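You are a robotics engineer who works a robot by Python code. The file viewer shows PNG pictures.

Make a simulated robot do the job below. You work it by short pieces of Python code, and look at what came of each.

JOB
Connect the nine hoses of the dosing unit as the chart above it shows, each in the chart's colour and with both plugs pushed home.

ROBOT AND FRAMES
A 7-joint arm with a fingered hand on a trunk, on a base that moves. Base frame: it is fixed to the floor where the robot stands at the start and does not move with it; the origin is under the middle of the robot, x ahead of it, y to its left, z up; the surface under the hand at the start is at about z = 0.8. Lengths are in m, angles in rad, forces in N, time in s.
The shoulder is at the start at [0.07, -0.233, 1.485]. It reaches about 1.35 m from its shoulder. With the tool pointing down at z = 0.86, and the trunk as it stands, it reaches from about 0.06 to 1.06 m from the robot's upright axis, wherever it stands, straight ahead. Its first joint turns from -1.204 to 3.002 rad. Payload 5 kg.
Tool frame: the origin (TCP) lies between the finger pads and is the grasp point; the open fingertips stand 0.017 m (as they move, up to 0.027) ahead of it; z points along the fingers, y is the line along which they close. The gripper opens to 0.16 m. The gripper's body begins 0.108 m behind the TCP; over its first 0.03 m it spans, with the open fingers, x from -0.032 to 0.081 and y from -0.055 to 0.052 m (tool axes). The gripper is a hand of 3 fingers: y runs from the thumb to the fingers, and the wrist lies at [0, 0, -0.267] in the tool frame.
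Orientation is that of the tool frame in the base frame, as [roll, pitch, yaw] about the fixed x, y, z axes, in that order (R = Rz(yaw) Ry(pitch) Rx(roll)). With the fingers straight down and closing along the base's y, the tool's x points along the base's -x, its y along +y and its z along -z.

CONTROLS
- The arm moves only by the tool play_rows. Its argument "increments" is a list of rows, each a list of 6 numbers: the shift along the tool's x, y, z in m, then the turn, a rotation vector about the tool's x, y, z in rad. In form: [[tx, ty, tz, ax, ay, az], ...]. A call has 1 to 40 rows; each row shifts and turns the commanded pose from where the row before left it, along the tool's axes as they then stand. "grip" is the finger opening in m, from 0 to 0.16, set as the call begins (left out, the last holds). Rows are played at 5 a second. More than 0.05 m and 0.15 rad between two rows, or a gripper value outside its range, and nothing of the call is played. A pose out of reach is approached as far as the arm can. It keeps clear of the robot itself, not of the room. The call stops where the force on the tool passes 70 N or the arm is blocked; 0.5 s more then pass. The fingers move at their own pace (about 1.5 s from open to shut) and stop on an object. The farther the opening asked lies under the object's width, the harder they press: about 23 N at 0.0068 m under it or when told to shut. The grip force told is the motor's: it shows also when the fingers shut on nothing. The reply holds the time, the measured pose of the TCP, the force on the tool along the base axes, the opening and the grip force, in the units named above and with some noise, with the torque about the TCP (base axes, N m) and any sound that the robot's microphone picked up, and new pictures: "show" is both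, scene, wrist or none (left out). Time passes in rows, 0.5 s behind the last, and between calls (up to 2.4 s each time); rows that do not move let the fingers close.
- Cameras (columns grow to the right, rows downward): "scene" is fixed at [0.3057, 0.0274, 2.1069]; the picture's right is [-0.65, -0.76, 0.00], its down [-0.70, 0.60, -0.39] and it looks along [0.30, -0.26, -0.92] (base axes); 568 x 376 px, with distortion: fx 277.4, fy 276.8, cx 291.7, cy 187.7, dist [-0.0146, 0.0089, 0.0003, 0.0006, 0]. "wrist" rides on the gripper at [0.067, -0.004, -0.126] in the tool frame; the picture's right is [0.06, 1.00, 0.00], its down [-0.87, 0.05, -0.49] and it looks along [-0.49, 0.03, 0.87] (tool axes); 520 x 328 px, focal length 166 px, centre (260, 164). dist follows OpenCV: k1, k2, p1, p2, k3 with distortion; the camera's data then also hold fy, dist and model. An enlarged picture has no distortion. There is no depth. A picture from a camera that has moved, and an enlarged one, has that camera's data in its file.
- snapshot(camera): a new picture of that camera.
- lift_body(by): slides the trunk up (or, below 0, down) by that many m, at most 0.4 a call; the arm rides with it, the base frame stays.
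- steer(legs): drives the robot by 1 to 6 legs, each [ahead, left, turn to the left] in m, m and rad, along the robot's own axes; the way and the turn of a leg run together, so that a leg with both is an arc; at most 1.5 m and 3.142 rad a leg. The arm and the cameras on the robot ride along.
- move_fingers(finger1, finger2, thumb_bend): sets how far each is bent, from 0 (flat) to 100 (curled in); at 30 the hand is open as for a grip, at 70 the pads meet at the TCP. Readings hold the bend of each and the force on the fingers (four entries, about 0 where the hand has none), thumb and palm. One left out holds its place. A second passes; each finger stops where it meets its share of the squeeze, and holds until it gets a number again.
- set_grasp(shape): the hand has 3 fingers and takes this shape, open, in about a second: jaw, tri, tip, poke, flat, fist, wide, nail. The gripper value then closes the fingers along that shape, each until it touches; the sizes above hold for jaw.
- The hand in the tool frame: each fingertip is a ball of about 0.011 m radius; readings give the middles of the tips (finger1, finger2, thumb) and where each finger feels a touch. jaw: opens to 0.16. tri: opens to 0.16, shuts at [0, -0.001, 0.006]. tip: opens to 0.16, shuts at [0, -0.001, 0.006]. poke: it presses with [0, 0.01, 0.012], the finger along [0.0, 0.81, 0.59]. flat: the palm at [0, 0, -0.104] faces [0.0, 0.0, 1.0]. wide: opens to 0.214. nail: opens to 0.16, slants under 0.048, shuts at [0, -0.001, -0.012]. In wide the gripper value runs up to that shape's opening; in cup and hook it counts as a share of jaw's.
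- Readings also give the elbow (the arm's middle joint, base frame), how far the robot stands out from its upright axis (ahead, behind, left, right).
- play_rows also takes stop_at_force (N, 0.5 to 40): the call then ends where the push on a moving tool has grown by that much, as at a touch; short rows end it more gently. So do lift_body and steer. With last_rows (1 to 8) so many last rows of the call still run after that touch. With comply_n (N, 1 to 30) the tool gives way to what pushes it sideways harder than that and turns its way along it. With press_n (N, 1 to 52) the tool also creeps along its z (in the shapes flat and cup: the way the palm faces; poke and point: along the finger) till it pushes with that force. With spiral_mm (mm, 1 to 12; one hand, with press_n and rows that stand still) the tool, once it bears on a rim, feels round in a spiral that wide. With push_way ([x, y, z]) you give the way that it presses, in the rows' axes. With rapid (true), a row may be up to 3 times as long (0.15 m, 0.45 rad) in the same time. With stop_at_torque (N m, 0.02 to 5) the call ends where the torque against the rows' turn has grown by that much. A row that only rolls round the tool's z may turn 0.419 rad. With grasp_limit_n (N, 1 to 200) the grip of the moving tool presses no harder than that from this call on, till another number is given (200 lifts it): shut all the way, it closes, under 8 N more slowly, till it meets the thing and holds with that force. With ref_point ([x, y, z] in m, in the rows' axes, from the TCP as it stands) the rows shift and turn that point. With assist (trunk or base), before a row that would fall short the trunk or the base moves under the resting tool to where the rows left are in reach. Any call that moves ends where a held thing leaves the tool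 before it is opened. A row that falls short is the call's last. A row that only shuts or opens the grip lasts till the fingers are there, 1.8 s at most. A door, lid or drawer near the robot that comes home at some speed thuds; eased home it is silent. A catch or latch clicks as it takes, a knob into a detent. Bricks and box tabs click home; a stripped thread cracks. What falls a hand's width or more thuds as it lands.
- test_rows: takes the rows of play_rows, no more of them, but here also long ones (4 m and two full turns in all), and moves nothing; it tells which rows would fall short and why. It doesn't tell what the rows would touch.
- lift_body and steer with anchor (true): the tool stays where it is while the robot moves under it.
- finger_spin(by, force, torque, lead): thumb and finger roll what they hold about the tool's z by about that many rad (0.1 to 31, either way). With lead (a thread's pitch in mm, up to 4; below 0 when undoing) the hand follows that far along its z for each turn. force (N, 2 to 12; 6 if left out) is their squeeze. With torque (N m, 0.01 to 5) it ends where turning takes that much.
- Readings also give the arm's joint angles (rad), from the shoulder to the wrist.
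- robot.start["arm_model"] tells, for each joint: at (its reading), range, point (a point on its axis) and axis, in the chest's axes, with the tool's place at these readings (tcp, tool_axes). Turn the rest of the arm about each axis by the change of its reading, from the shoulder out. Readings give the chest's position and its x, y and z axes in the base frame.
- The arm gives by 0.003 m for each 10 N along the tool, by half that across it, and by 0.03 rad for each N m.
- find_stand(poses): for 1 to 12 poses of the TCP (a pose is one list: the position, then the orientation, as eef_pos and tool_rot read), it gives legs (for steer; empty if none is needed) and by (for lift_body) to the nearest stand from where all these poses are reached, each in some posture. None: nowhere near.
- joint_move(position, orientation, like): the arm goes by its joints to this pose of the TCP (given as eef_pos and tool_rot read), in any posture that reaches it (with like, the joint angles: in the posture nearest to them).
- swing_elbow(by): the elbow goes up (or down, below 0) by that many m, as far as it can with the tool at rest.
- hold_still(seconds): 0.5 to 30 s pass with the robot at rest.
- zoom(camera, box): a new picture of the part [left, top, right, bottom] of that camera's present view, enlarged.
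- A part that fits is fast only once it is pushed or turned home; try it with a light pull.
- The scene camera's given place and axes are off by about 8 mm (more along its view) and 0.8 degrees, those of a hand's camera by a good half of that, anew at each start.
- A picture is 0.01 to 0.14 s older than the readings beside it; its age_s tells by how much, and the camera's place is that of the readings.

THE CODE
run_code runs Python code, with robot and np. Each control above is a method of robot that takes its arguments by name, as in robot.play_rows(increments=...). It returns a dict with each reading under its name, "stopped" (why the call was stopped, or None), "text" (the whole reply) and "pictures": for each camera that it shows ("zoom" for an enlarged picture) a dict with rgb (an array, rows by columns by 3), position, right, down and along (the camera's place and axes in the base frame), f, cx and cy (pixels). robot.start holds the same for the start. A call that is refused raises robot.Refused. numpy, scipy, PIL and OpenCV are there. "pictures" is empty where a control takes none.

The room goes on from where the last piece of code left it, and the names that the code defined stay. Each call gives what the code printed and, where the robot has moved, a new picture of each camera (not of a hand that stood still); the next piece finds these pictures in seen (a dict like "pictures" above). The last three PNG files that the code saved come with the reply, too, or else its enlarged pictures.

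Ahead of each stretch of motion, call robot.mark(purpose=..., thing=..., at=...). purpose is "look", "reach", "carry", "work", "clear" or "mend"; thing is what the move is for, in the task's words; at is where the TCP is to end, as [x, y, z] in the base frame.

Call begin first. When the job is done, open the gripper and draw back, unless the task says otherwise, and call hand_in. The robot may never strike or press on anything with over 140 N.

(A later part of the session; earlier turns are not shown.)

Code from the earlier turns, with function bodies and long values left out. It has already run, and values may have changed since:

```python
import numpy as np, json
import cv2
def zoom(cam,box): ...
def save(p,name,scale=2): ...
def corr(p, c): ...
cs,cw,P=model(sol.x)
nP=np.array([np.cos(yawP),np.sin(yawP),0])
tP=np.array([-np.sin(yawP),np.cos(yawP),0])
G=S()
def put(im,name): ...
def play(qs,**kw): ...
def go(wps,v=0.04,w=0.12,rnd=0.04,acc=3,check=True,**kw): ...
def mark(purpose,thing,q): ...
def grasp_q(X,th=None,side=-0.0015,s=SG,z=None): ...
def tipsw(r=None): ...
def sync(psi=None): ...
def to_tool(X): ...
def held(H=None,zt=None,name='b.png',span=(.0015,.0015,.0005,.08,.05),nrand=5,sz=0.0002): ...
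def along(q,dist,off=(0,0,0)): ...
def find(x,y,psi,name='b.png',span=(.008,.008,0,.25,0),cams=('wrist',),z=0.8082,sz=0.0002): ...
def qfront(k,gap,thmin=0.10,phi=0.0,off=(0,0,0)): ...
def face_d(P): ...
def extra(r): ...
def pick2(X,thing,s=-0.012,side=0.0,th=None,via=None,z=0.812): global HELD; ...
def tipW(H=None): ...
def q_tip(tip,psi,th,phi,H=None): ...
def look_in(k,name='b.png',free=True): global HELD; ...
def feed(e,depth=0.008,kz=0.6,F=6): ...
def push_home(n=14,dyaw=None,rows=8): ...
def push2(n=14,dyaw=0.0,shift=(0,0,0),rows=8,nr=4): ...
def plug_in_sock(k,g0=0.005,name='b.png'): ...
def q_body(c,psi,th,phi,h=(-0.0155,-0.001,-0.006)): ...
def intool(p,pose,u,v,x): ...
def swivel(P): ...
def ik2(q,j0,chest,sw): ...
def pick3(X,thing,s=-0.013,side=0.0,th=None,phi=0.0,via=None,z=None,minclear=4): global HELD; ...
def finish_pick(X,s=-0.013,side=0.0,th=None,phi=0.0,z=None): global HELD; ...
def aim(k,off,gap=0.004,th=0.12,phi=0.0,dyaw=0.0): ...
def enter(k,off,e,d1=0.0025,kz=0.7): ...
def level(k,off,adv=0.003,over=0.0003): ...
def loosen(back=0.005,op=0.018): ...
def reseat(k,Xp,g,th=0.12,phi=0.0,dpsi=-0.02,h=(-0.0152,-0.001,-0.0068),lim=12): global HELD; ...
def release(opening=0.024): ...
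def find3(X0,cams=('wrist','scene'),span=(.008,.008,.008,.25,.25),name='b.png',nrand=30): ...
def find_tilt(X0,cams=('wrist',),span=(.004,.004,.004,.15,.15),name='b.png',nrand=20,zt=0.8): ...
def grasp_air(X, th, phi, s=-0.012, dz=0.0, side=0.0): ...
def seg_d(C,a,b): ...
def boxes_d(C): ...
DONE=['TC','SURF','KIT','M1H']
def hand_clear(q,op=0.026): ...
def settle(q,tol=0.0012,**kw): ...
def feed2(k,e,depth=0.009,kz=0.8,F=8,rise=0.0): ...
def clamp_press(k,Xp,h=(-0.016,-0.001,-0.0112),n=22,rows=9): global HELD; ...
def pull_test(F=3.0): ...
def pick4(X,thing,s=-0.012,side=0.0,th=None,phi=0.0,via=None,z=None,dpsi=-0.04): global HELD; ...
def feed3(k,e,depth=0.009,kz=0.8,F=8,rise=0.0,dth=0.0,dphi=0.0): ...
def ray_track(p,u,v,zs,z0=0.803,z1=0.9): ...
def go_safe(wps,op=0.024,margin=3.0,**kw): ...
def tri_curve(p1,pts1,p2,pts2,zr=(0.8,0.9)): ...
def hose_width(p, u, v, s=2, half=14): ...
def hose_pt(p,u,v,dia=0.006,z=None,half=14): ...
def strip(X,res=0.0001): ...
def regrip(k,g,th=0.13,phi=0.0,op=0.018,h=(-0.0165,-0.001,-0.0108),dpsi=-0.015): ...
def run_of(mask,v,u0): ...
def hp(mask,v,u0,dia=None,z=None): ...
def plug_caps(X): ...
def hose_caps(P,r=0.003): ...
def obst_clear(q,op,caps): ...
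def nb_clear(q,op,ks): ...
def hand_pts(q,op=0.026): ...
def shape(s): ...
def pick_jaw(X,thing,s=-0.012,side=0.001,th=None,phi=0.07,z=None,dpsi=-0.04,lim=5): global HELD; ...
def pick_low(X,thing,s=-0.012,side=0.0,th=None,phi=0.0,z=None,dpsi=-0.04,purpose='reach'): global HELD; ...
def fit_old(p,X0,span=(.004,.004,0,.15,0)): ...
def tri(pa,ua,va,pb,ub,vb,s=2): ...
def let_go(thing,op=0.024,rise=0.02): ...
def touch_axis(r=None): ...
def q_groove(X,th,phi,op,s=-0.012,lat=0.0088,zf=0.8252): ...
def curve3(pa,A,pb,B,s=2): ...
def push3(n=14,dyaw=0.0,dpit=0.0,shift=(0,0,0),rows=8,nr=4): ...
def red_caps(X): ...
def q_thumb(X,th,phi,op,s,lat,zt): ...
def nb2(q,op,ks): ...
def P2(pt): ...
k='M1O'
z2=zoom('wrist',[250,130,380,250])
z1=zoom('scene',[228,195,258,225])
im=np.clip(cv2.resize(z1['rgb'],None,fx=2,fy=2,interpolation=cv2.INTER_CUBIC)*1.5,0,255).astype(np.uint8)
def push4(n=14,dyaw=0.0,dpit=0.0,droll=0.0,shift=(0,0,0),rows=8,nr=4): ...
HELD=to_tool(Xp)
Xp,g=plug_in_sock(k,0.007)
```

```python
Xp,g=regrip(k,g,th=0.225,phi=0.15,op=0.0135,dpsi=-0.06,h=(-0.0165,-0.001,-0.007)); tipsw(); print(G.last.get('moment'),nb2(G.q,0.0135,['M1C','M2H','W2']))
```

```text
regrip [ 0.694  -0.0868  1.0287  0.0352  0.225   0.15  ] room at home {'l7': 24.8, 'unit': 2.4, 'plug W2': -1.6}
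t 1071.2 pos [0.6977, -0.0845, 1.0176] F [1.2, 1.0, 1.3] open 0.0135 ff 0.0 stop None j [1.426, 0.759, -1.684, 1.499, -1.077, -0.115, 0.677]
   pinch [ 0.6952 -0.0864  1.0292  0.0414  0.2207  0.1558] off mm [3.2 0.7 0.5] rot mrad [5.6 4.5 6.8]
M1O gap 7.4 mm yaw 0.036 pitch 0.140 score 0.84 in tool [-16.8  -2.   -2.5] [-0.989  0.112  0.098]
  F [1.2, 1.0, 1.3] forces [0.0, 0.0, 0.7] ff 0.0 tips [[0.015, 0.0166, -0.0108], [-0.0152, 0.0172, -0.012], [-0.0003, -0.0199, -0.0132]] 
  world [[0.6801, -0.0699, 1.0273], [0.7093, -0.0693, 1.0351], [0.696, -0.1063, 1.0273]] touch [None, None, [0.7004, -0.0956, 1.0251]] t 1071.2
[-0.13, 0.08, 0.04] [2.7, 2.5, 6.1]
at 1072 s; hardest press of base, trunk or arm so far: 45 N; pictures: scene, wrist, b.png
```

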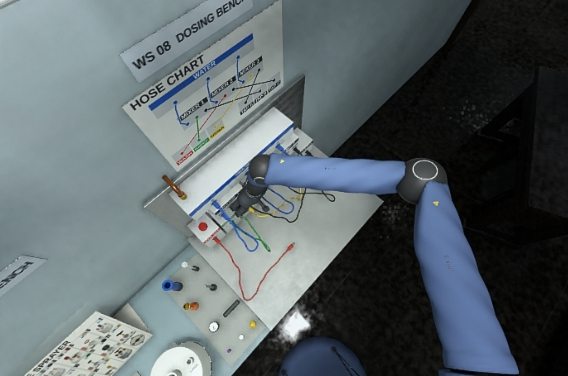

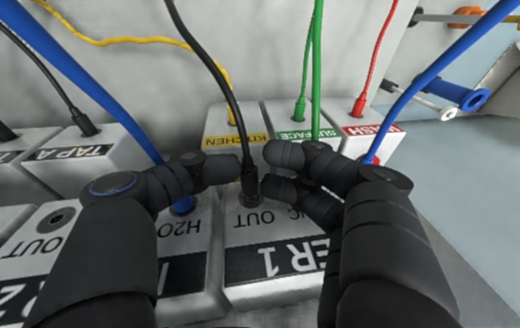

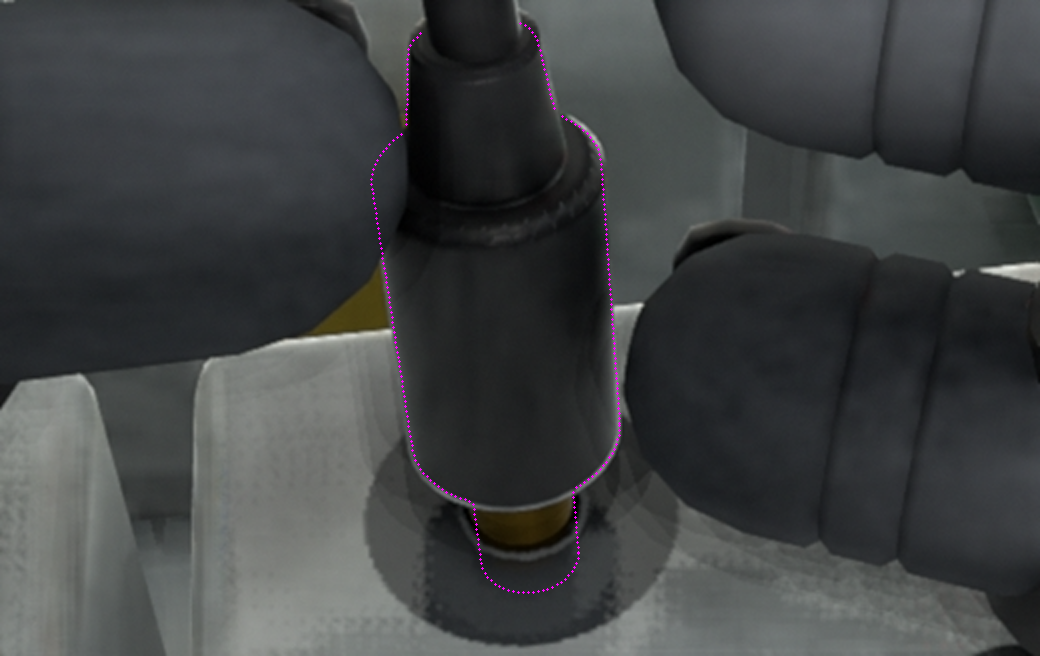

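```python
sync(); h=to_tool(Xp)[0]; d=np.array([h[0]+0.0163,h[1]+0.0008,h[2]+0.007]); print((d*1000).round(1))
r=robot.play_rows(increments=[[*map(float,d/2),0,0,0]]*2+[[0]*6],stop_at_force=5); G.last=r; tipsw(); print(r['stopped'],r.get('moment')); sync()
Xp,g=plug_in_sock(k,0.007); print(nb2(G.q,0.0135,['M1C','M2H','W2']))
```

```text
[-0.5 -1.2  4.5]
  F [-1.5, 0.5, 0.8] forces [0.1, 0.1, 1.8] ff 0.1 tips [[0.015, 0.0166, -0.0108], [-0.0152, 0.0172, -0.012], [-0.0004, -0.0179, -0.013]] 
  world [[0.68, -0.0707, 1.0247], [0.7092, -0.0703, 1.0326], [0.6958, -0.1051, 1.0248]] touch [None, None, [0.7005, -0.0954, 1.0239]] t 1072.9
stopped in row 3: the force on the tool changed by as much as was asked; the commanded pose now lies on the row's line, as far along as the tool got [-0.11, 0.0, -0.05]
M1O gap 8.8 mm yaw 0.036 pitch 0.101 score 0.83 in tool [-15.8  -0.5  -6.6] [-0.984  0.108  0.139]
[-0.1, 0.6, 6.9]
at 1073 s; hardest press of base, trunk or arm so far: 45 N; pictures: scene, wrist, b.png
```

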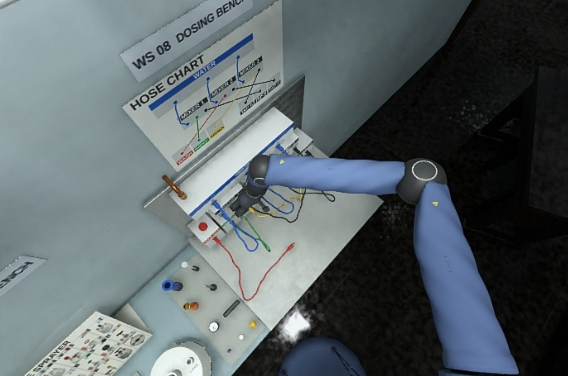

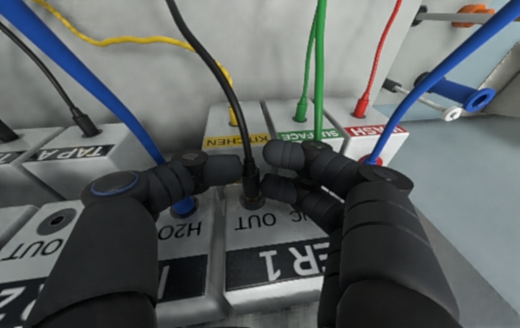

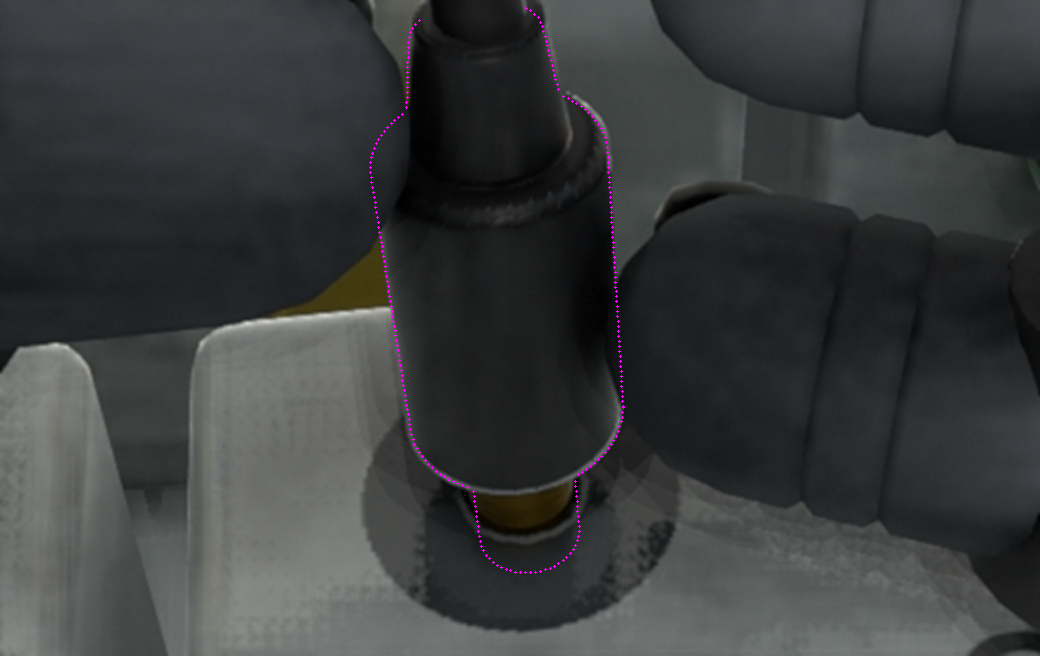

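```python
r=robot.play_rows(increments=[[0]*6]*7,grip=0.0,grasp_limit_n=20); G.last=r; tipsw(); print(r.get('moment'))
Xp,g=plug_in_sock(k,0.007,name='c.png'); HELD=to_tool(Xp)
r=push4(11,dyaw=-0.03,dpit=-0.025,shift=(0,0,0.003),rows=8,nr=3)
Xp,g=plug_in_sock(k,0.005); touch_axis(); print(nb2(G.q,0.007,['M1C','M2H','W2']))
```

```text
F [-2.8, -1.9, 2.3] forces [2.0, 9.0, 16.6] ff 20.2 tips [[0.014, 0.0056, -0.0123], [-0.015, 0.0155, -0.0117], [-0.0002, -0.0163, -0.0139]] 
  world [[0.681, -0.0821, 1.0243], [0.709, -0.0723, 1.0317], [0.6952, -0.104, 1.0256]] touch [[0.6876, -0.0853, 1.0226], [0.7138, -0.0799, 1.0272], [0.7003, -0.0961, 1.0235]] t 1074.6
[-0.07, 0.0, -0.12]
M1O gap 8.5 mm yaw 0.044 pitch 0.102 score 0.81 in tool [-16.2  -0.3  -6.7] [-0.983  0.116  0.139]
press went in 2.0 left 0.9 up 2.9 | stop: None [-9.47, -1.79, -0.9] [0.03, -0.16, -0.03] [ 0.696 -0.087  1.029  0.004  0.201  0.153]
  F [-11.0, -2.3, -0.8] forces [3.2, 10.4, 18.9] ff 20.2 tips [[0.014, 0.0056, -0.0123], [-0.015, 0.0155, -0.0117], [-0.0002, -0.0163, -0.0139]] 
  world [[0.6821, -0.0809, 1.0268], [0.7107, -0.0719, 1.0335], [0.6957, -0.1032, 1.0278]] touch [[0.6889, -0.0849, 1.0251], [0.7154, -0.0784, 1.0284], [0.7013, -0.0956, 1.0266]] t 1076.4
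M1O gap 5.0 mm yaw 0.011 pitch 0.087 score 0.88 in tool [-17.1  -0.2  -4.7] [-0.985  0.114  0.129]
touch (in,up) mm [(-42.8, -1.3), (-15.8, 2.0), (-31.4, 0.2)]
[2.9, 3.8, 3.2]
at 1076 s; hardest press of base, trunk or arm so far: 45 N; pictures: scene, wrist, c.png, b.png
```

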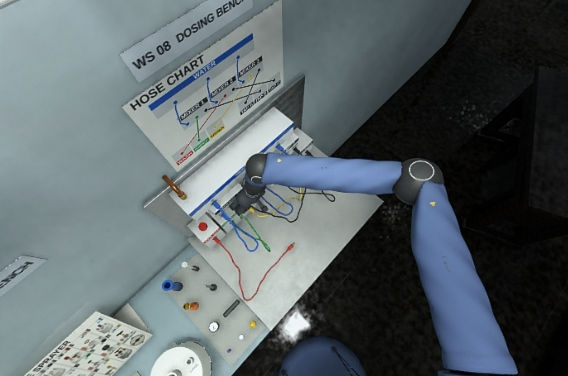

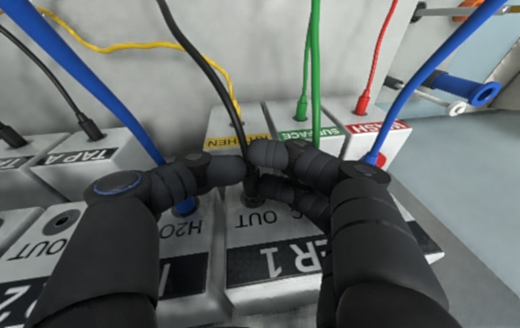

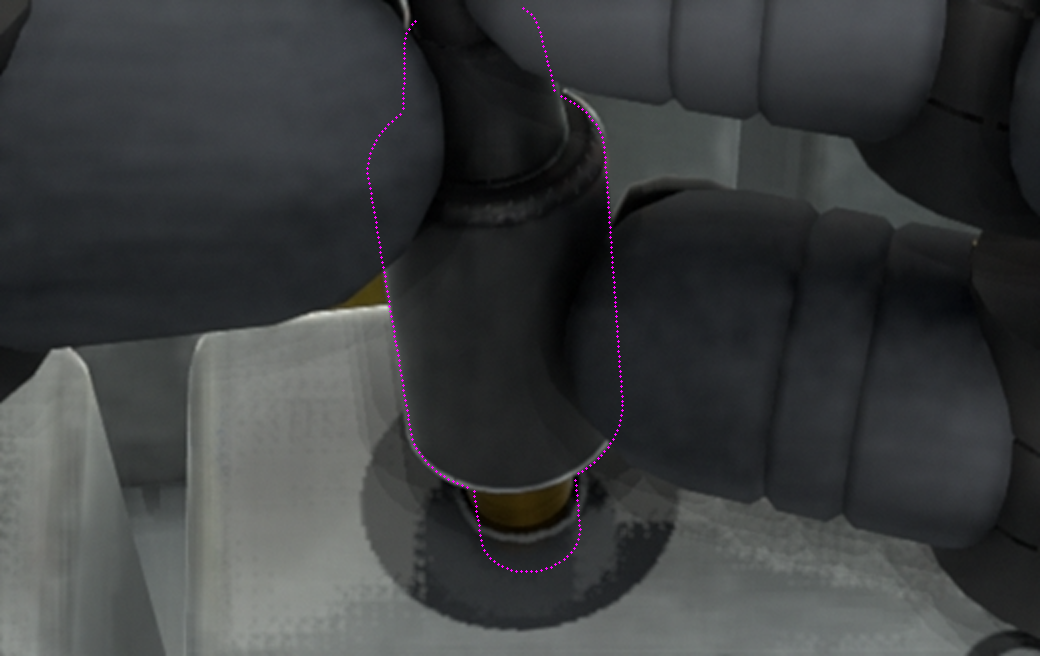

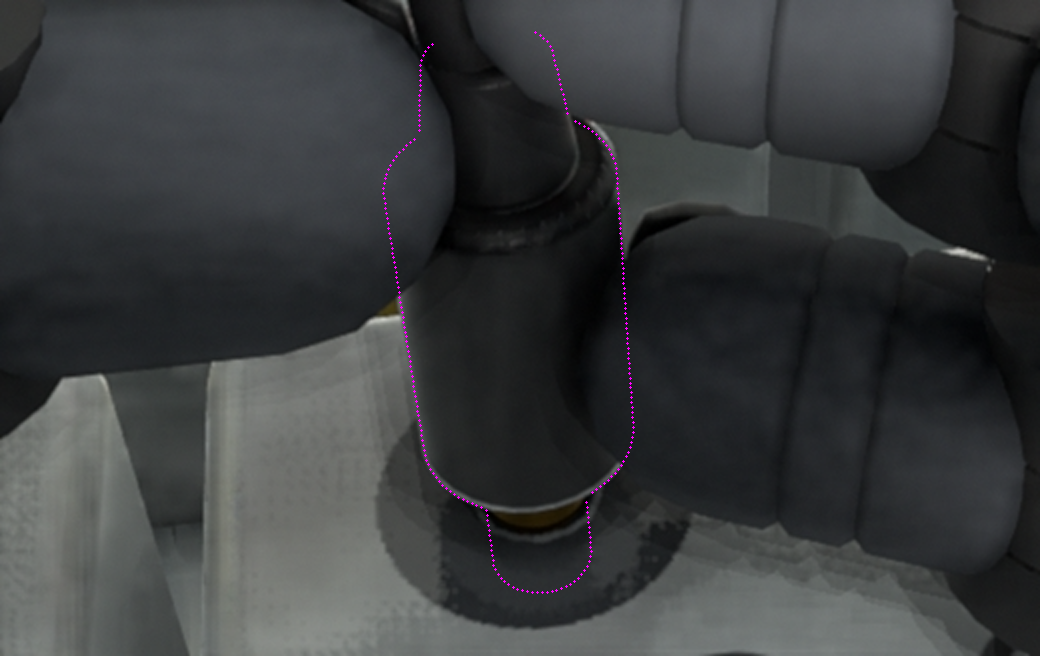

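```python
HELD=to_tool(Xp); r=push4(21,dyaw=-0.015,dpit=-0.015,shift=(0,0,0.001),rows=8,nr=3)
Xp,g=plug_in_sock(k,0.002); touch_axis(); print(nb2(G.q,0.007,['M1C','M2H','W2']))
```

```text
press went in 6.2 left 0.8 up 0.6 | stop: None [-16.77, -2.88, 0.01] [0.03, -0.25, -0.13] [ 0.702 -0.086  1.03  -0.012  0.194  0.153]
   >> ['heard: snap']
  F [-10.8, -3.3, -0.9] forces [3.8, 10.3, 22.0] ff 20.0 tips [[0.014, 0.0056, -0.0123], [-0.015, 0.0155, -0.0117], [-0.0002, -0.0163, -0.0139]] 
  world [[0.6889, -0.0791, 1.0269], [0.7176, -0.0704, 1.0332], [0.7022, -0.1016, 1.0277]] touch [[0.6952, -0.0828, 1.0251], [0.7215, -0.0762, 1.0272], [0.7083, -0.0944, 1.0246]] t 1078.3
M1O gap -0.9 mm yaw -0.009 pitch 0.080 score 0.81 in tool [-16.8  -0.3  -4.8] [-0.986  0.11   0.128]
touch (in,up) mm [(-36.8, -0.6), (-10.0, 1.6), (-24.8, -1.1)]
[1.5, 2.9, -1.9]
at 1078 s; hardest press of base, trunk or arm so far: 45 N; pictures: scene, wrist, b.png
```

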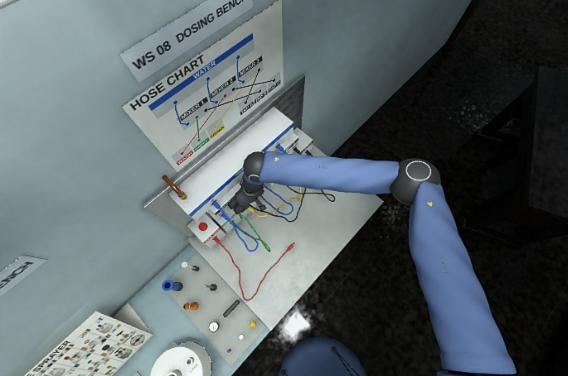

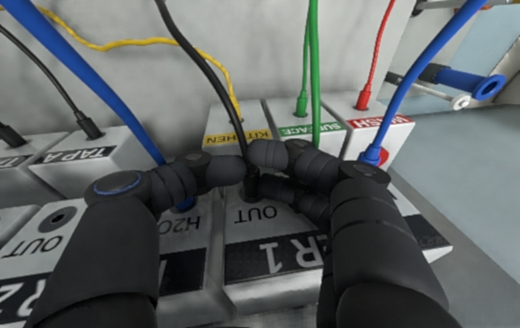

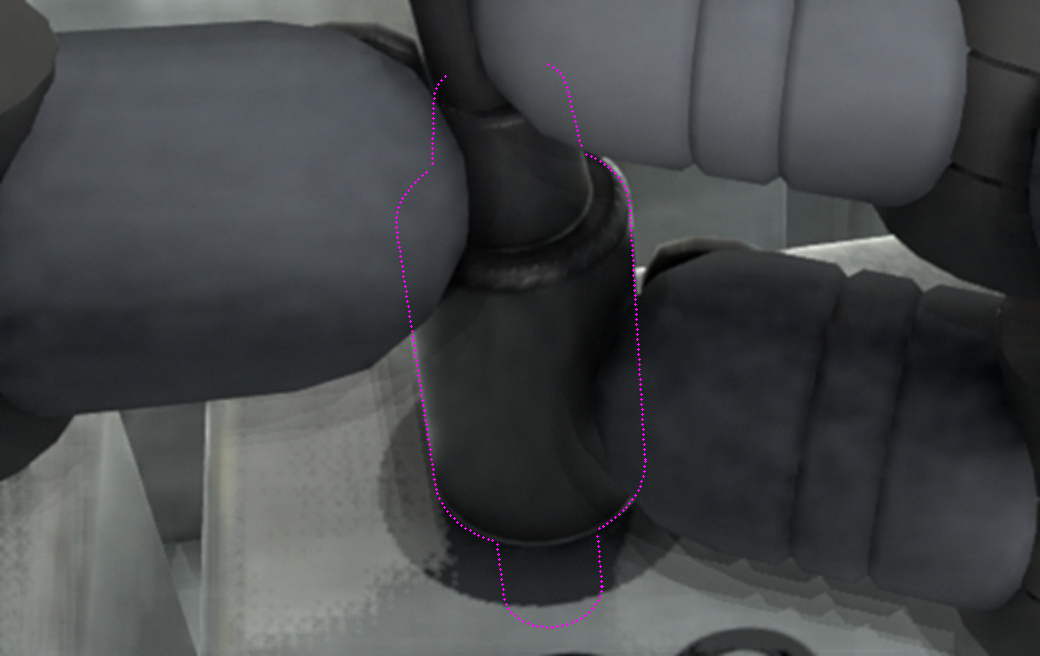

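```python
r=push4(20,rows=4,nr=1)
Xp,g=plug_in_sock(k,0.0,name='c.png')
pull_test(5.0); Xp,g=plug_in_sock(k,0.0)
```

```text
press went in -0.3 left -0.2 up -0.5 | stop: None [-16.2, -2.03, -0.21] [-0.04, -0.32, -0.12] [ 0.702 -0.086  1.03  -0.015  0.191  0.158]
  F [-20.1, -1.9, 0.2] forces [4.6, 12.0, 23.9] ff 19.3 tips [[0.014, 0.0056, -0.0123], [-0.015, 0.0155, -0.0117], [-0.0002, -0.0163, -0.0139]] 
  world [[0.6891, -0.0791, 1.0271], [0.7178, -0.0705, 1.0335], [0.7024, -0.1016, 1.0279]] touch [[0.6953, -0.0838, 1.0248], [0.7229, -0.0776, 1.0268], [0.7077, -0.0937, 1.026]] t 1079.4
M1O gap 0.7 mm yaw -0.006 pitch 0.097 score 0.82 in tool [-15.6  -0.3  -5.2] [-0.987  0.117  0.11 ]
pull: hand moved 1.2 mm, pull 6.0 N [ 6.23 -1.64 -2.02]
M1O gap 0.4 mm yaw -0.020 pitch 0.088 score 0.84 in tool [-16.9  -0.5  -4.3] [-0.988  0.103  0.112]
at 1081 s; hardest press of base, trunk or arm so far: 45 N; pictures: scene, wrist, c.png, b.png
```

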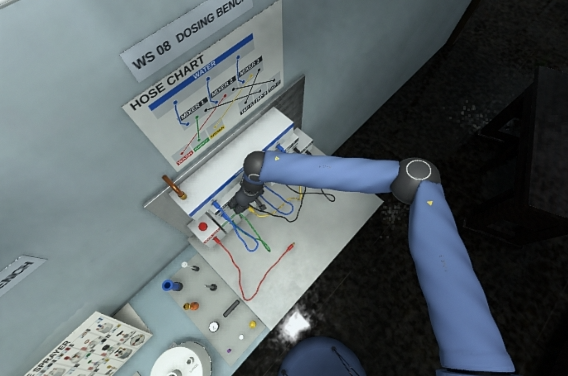

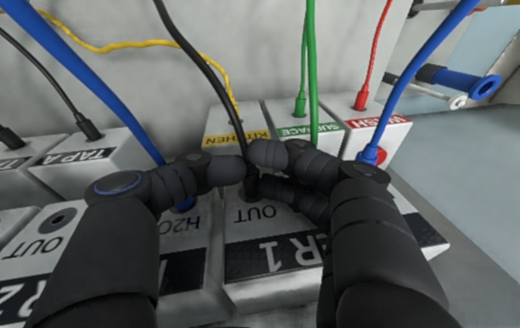

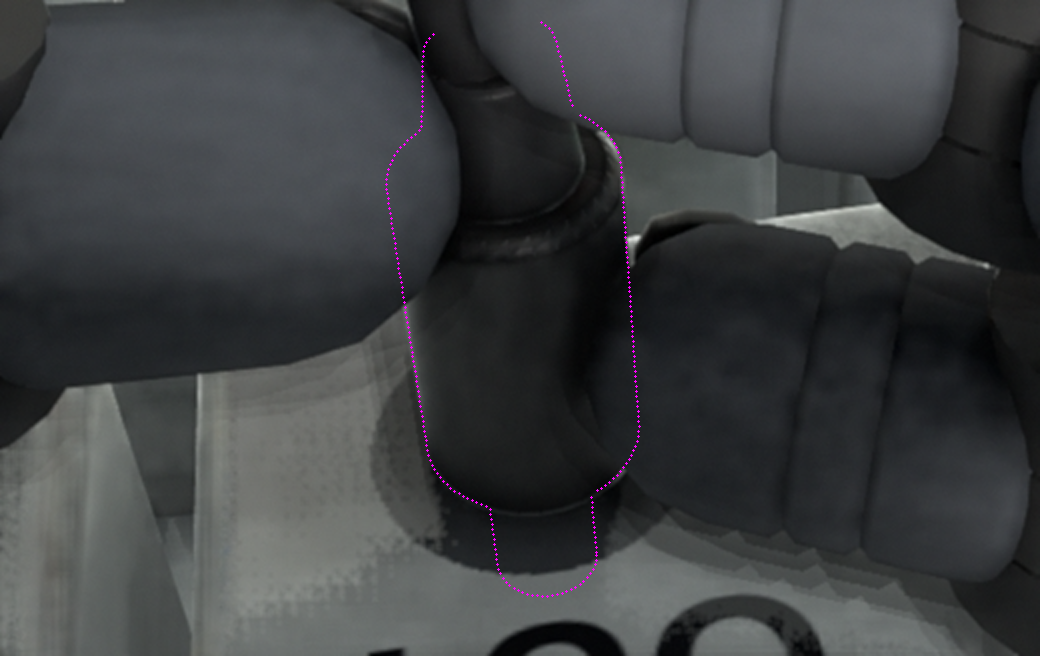

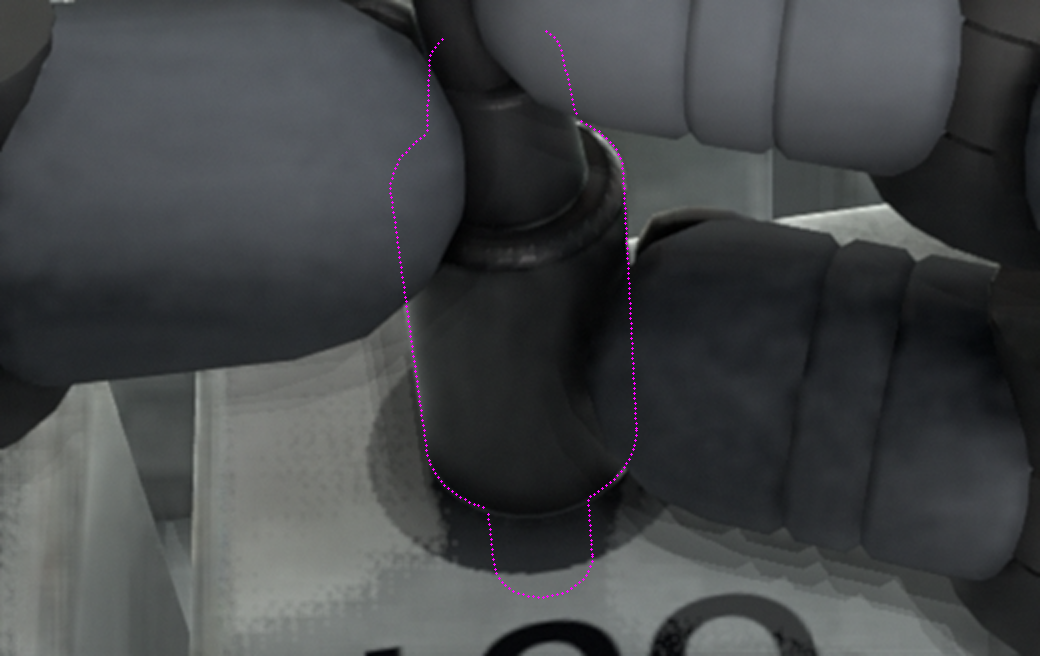

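```python
DONE.append(k); sync(); q0=G.q.copy(); up=-G.R[:,2]
mark('clear','black hose plug in MIXER 1 OUT',np.array([0.60,-0.088,1.06,0.05,0.15,0.04])); release(0.0145); q0=G.q.copy()
r=go([along(q0,-0.004,up*0.01),along(q0,-0.025,up*0.026)+[0,0,0,0.04,0,-0.06],[0.60,-0.088,1.06,0.05,0.15,0.04]],v=0.016,rnd=0.015,acc=2,check=False); extra(r); print(r['wrist_force'])
w=robot.snapshot(camera='wrist')['pictures']['wrist']; save(w,'b.png',2)
z1=zoom('scene',[225,170,345,290]); save(z1,'a.png',2)
```

```text
t 1084.7 pos [0.6009, -0.0869, 1.0474] F [0.7, -0.2, -0.1] open 0.015 ff 0.1 stop None j [1.468, 0.808, -1.689, 1.73, -1.265, -0.195, 0.845]
   pinch [ 0.5992 -0.0874  1.0593  0.05    0.1481  0.0362] off mm [-0.9  0.5 -0.7] rot mrad [-3.9  1.7  0.1]
[0.7, -0.2, -0.1]
at 1085 s; hardest press of base, trunk or arm so far: 45 N; pictures: scene, wrist, b.png, a.png
```

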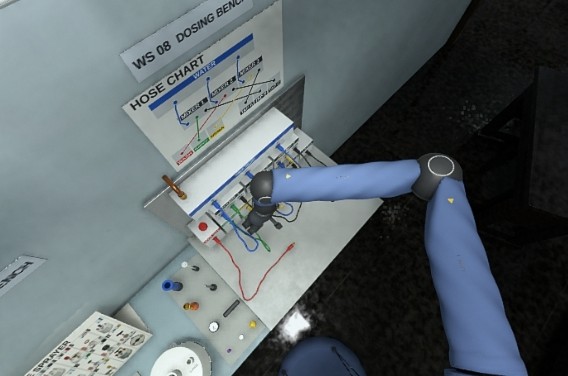

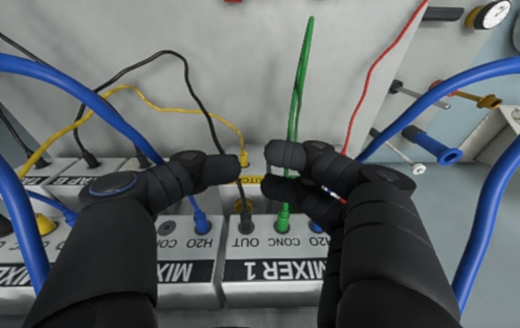

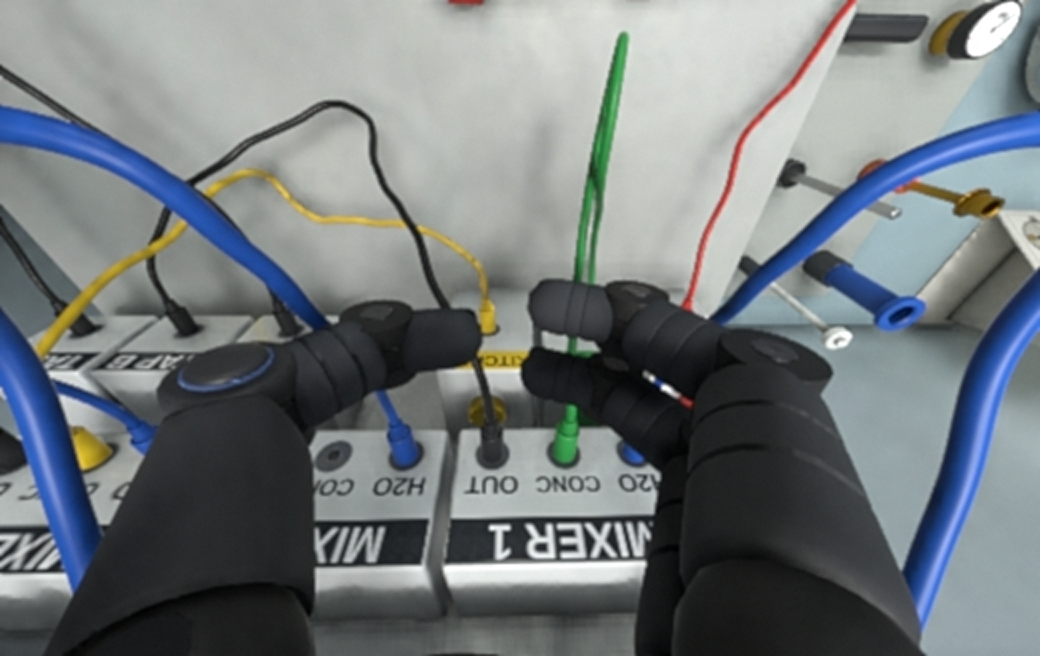

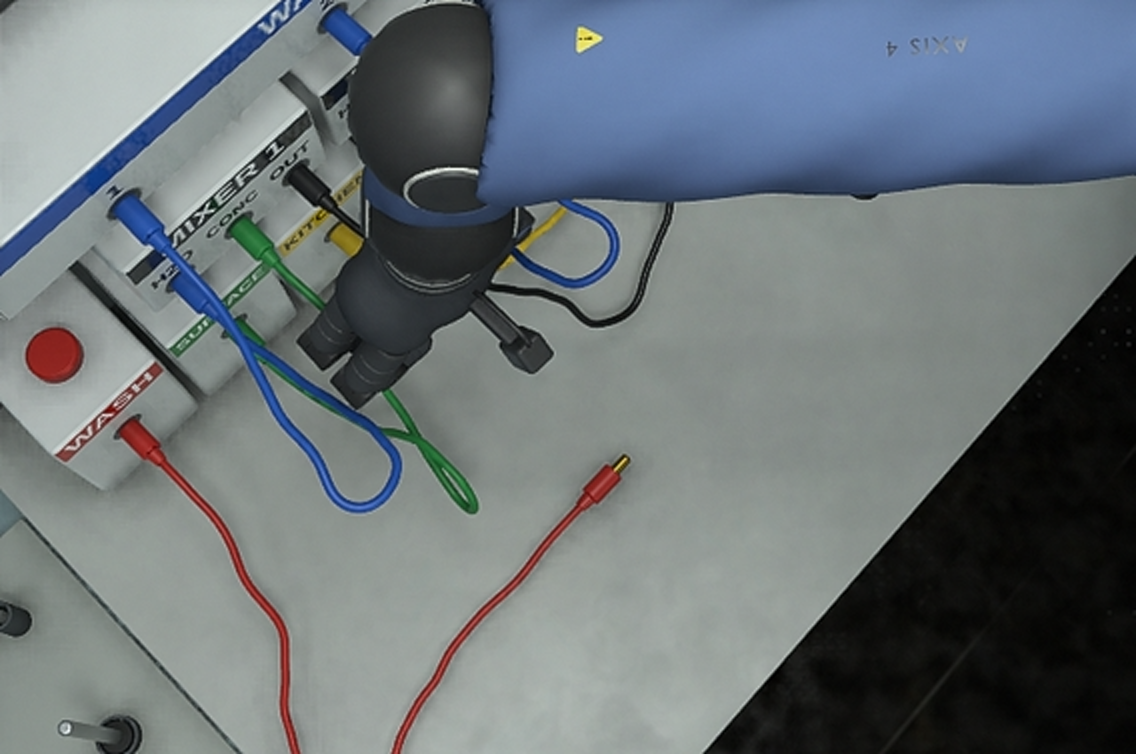

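```python
a=corr(z1,cs); b=corr(w,cw)
print('green apex',tri(a,474,512,b,624,34)); print('K3 bend',tri(a,598,324,b,365,112),tri(a,633,311,b,325,103))
K3C=curve3(b,[(440,300),(410,225),(378,165),(368,118),(330,103),(280,128),(230,158)],a,[(490,288),(530,291),(560,300),(580,318),(600,324),(630,312),(645,280),(660,240),(670,200)])
XRd,s=find(0.474,-0.13,-1.48,name='c.png',cams=('scene',),span=(.005,.006,0,.1,0)); XRd[4]=0
```

```text
green apex (array([ 0.4979, -0.0388,  0.9417]), np.float64(0.0012714405448741037))
K3 bend (array([ 0.5552, -0.1971,  0.8657]), np.float64(0.0031801564897514824)) (array([ 0.5502, -0.2256,  0.8598]), np.float64(0.0038071196549307514))
[ 0.577 -0.117  1.068] 15.7
[ 0.602 -0.149  0.949] 0.1
[ 0.584 -0.185  0.887] 0.1
[ 0.561 -0.203  0.841] 0.1
[ 0.54  -0.18   0.958] 0.1
[ 0.574 -0.271  0.847] 0.0
[ 0.54  -0.152  1.076] 0.3
plug [ 0.4747 -0.1307  0.8082 -1.4838  0.0189] score 0.97
at 1085 s; hardest press of base, trunk or arm so far: 45 N; pictures: c.png
```

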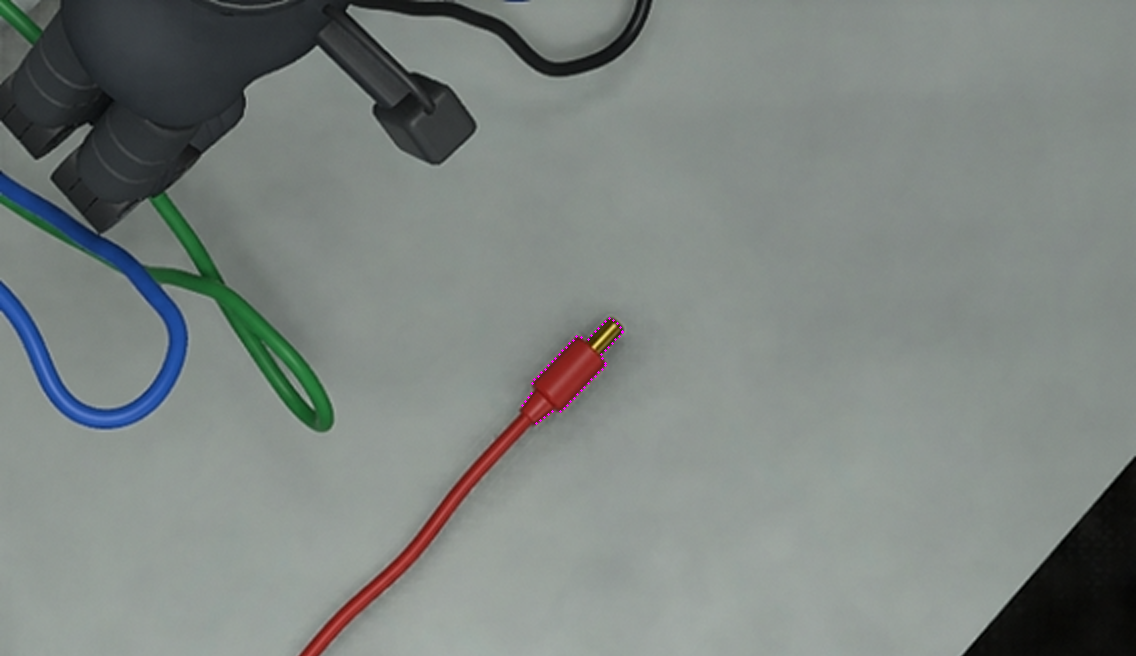

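```python
gq=grasp_q(XRd,th=0.09,side=0,s=-0.012,z=0.812); gq[3]-=0.04; gq[5]=0.02; mark('reach','red hose plug',gq); sync()
r=go_safe([[0.45,-0.097,1.055,-0.05,0.12,0.02],[0.425,-0.125,0.95,-1.1,0.09,0.03],[0.455,-0.124,0.865,-1.48,0.09,0.03],gq+[0,0,0.032,0,0,0]],op=0.024,v=0.028,w=0.12,rnd=0.04,grip=0.024)
XRd,s=find(XRd[0],XRd[1],XRd[3],span=(.005,.005,0,.1,0),name='c.png'); XRd[4]=0
assert s>0.6
H,sc=pick_low(XRd,'red hose plug',s=-0.012,th=0.1,phi=0.0)
```

```text
least room plug M1C 82.4 at row 0 of 20
t 1089.2 pos [0.4749, -0.1196, 0.8336] F [0.1, -0.2, 0.1] open 0.0214 ff 0.1 stop None j [1.253, 0.782, -1.847, 1.712, -1.162, -0.367, 2.433]
   pinch [ 0.4747 -0.1185  0.8455 -1.5242  0.091   0.0155] off mm [1.  0.2 1.5] rot mrad [-1.2  4.4 -0.4]
plug [ 0.476  -0.1278  0.8083 -1.477   0.0384] score 0.97
t 1090.1 pos [0.4753, -0.1204, 0.8153] F [-0.6, -0.3, 0.5] open 0.0214 ff 0.1 stop None j [1.234, 0.763, -1.85, 1.676, -1.152, -0.368, 2.409]
   pinch [ 0.4752 -0.1192  0.8272 -1.5171  0.097   0.0056] off mm [ 0.3 -3.4  0.2] rot mrad [ 3.3 -5.4 -0.1]
t 1091.6 pos [0.4736, -0.1177, 0.8007] F [-0.4, -0.6, -0.2] open 0.0235 ff 0.1 stop stopped in row 5: the force on the tool changed by as much as was asked; the commanded pose now lies on the row's line, as far along as the tool got j [1.227, 0.747, -1.868, 1.655, -1.136, -0.367, 2.405]
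   pinch [ 0.4736 -0.1165  0.8126 -1.5139  0.1    -0.0026] off mm [0. 0. 0.] rot mrad [0. 0. 0.]
before closing [-11.9   1.1  -5.5]
  F [-0.8, 1.2, 2.1] forces [2.9, 2.5, 6.0] ff 5.5 tips [[0.0149, 0.0081, -0.0122], [-0.015, 0.0151, -0.0111], [-0.0003, -0.0193, -0.0132]] 
  world [[0.4812, -0.1027, 0.8093], [0.4899, -0.1321, 0.8113], [0.4547, -0.1192, 0.8119]] touch [[0.4766, -0.1046, 0.8044], [0.4817, -0.1336, 0.8088], [0.4645, -0.1196, 0.8084]] t 1093.4
held [ 0.4741 -0.1292  0.8093 -1.3868  0.0249] score 0.88 in tool mm [-13.   -1.   -6.6] [-0.989  0.127  0.077]
at 1093 s; hardest press of base, trunk or arm so far: 45 N; pictures: scene, wrist, c.png, b.png
```

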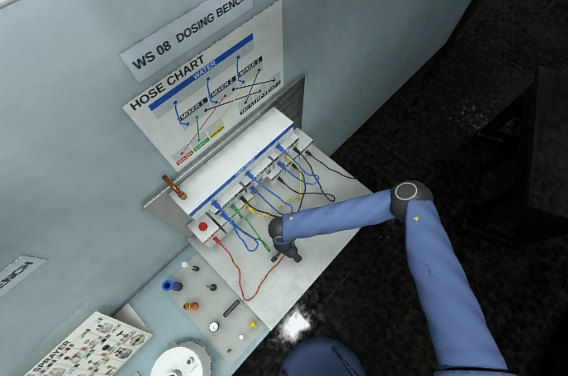

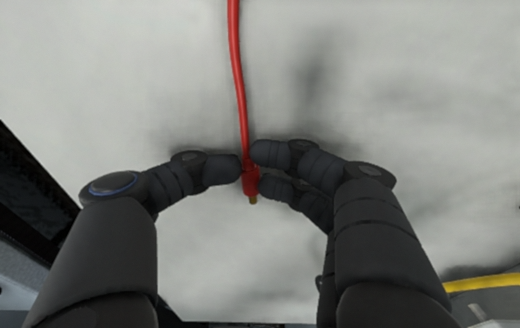

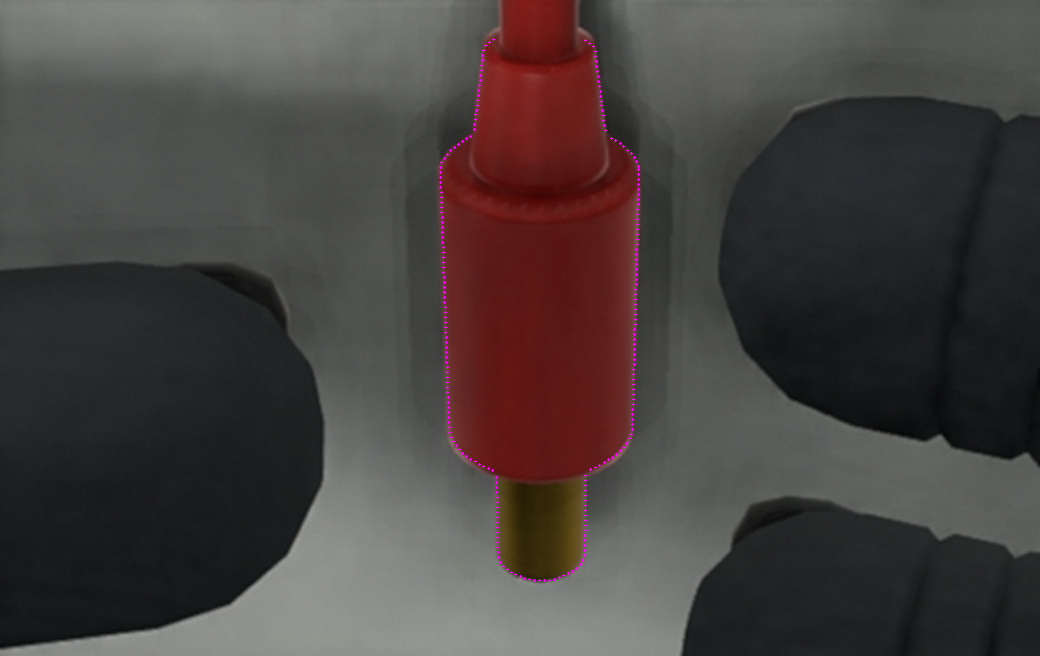

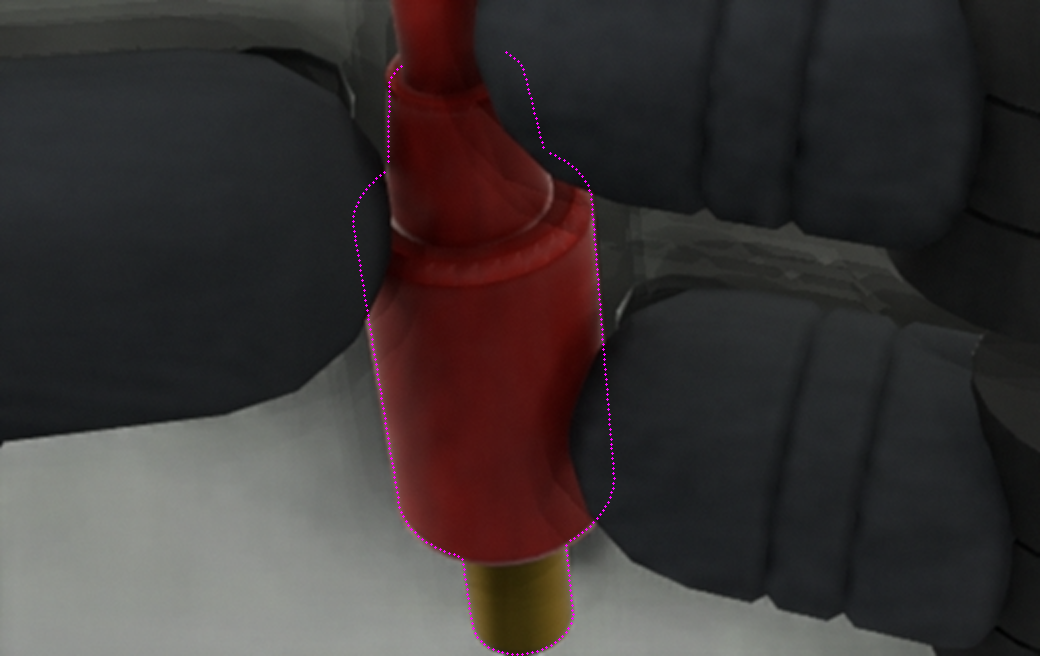

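```python
k='M2C'; sync(); q0=G.q.copy(); mark('carry','red hose plug',qfront(k,0.018,0.125,0.3))
r=play(np.array([q0+[0,0,z,0,0,0] for z in (0.001,0.004,0.008,0.012)]),grip=0.0,grasp_limit_n=13); tipsw()
H,sc=held(HELD,span=(.003,.003,.002,.2,.1),nrand=8,sz=0.001,name=None); HELD=H; sync()
r=go_safe([[0.46,-0.19,0.85,-1.45,0.1,0],[0.465,-0.255,0.90,-1.2,0.1,0],[0.50,-0.262,0.975,-0.9,0.1,0],[0.58,-0.256,1.005,-0.5,0.11,0.03]],op=0.008,v=0.02,w=0.1,rnd=0.04,acc=3); tipsw()
H,sc=held(HELD,span=(.003,.003,.002,.2,.15),nrand=10,sz=0.001,name=None); HELD=H; sync()
w=robot.snapshot(camera='wrist')['pictures']['wrist']; save(w,'b.png',2)
z1=zoom('scene',[205,150,345,290]); save(z1,'a.png',2)
```

```text
t 1094.7 pos [0.475, -0.1192, 0.8108] F [0.4, 0.8, 0.1] open 0.0051 ff 9.1 stop None j [1.236, 0.752, -1.861, 1.667, -1.154, -0.365, 2.414]
   pinch [ 0.475  -0.118   0.8227 -1.5158  0.104  -0.0016] off mm [ 0.7 -2.3 -2.7] rot mrad [-1.6  0.2 -1.7]
  F [0.4, 0.8, 0.1] forces [2.9, 4.3, 8.5] ff 9.1 tips [[0.0149, 0.0081, -0.0122], [-0.0147, 0.0154, -0.0116], [-0.0001, -0.0182, -0.0123]] 
  world [[0.4822, -0.1027, 0.8214], [0.4911, -0.1317, 0.8238], [0.4568, -0.119, 0.8231]] touch [[0.4759, -0.1077, 0.8186], [0.4842, -0.1345, 0.8206], [0.466, -0.1191, 0.821]] t 1094.7
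held [ 0.4738 -0.1285  0.8194 -1.4185  0.02  ] score 0.94 in tool mm [-13.2  -0.7  -6.2] [-0.992  0.097  0.083]
least room plug M2H 86.4 at row 18 of 19
t 1099.0 pos [0.581, -0.2594, 0.9931] F [-0.9, 0.3, -0.3] open 0.0053 ff 9.8 stop None j [1.52, 0.965, -1.871, 1.653, -1.162, -0.159, 1.175]
   pinch [ 0.5796 -0.259   1.005  -0.5053  0.115   0.0284] off mm [-0.3 -3.1  0. ] rot mrad [-3.8 -3.7 -5.5]
  F [-0.9, 0.3, -0.3] forces [2.5, 4.0, 8.3] ff 9.8 tips [[0.0143, 0.0096, -0.0111], [-0.0147, 0.0154, -0.0116], [-0.0001, -0.0182, -0.0123]] 
  world [[0.572, -0.2437, 1.0028], [0.5999, -0.2527, 1.0067], [0.5709, -0.275, 1.0048]] touch [[0.5718, -0.2519, 1.0003], [0.598, -0.2607, 1.0033], [0.5766, -0.267, 1.0013]] t 1099.0
held [ 0.5896 -0.2659  1.0011 -0.4293  0.0766] score 0.94 in tool mm [-12.9  -1.1  -6.2] [-0.996  0.078  0.041]
at 1099 s; hardest press of base, trunk or arm so far: 45 N; pictures: scene, wrist, b.png, a.png
```

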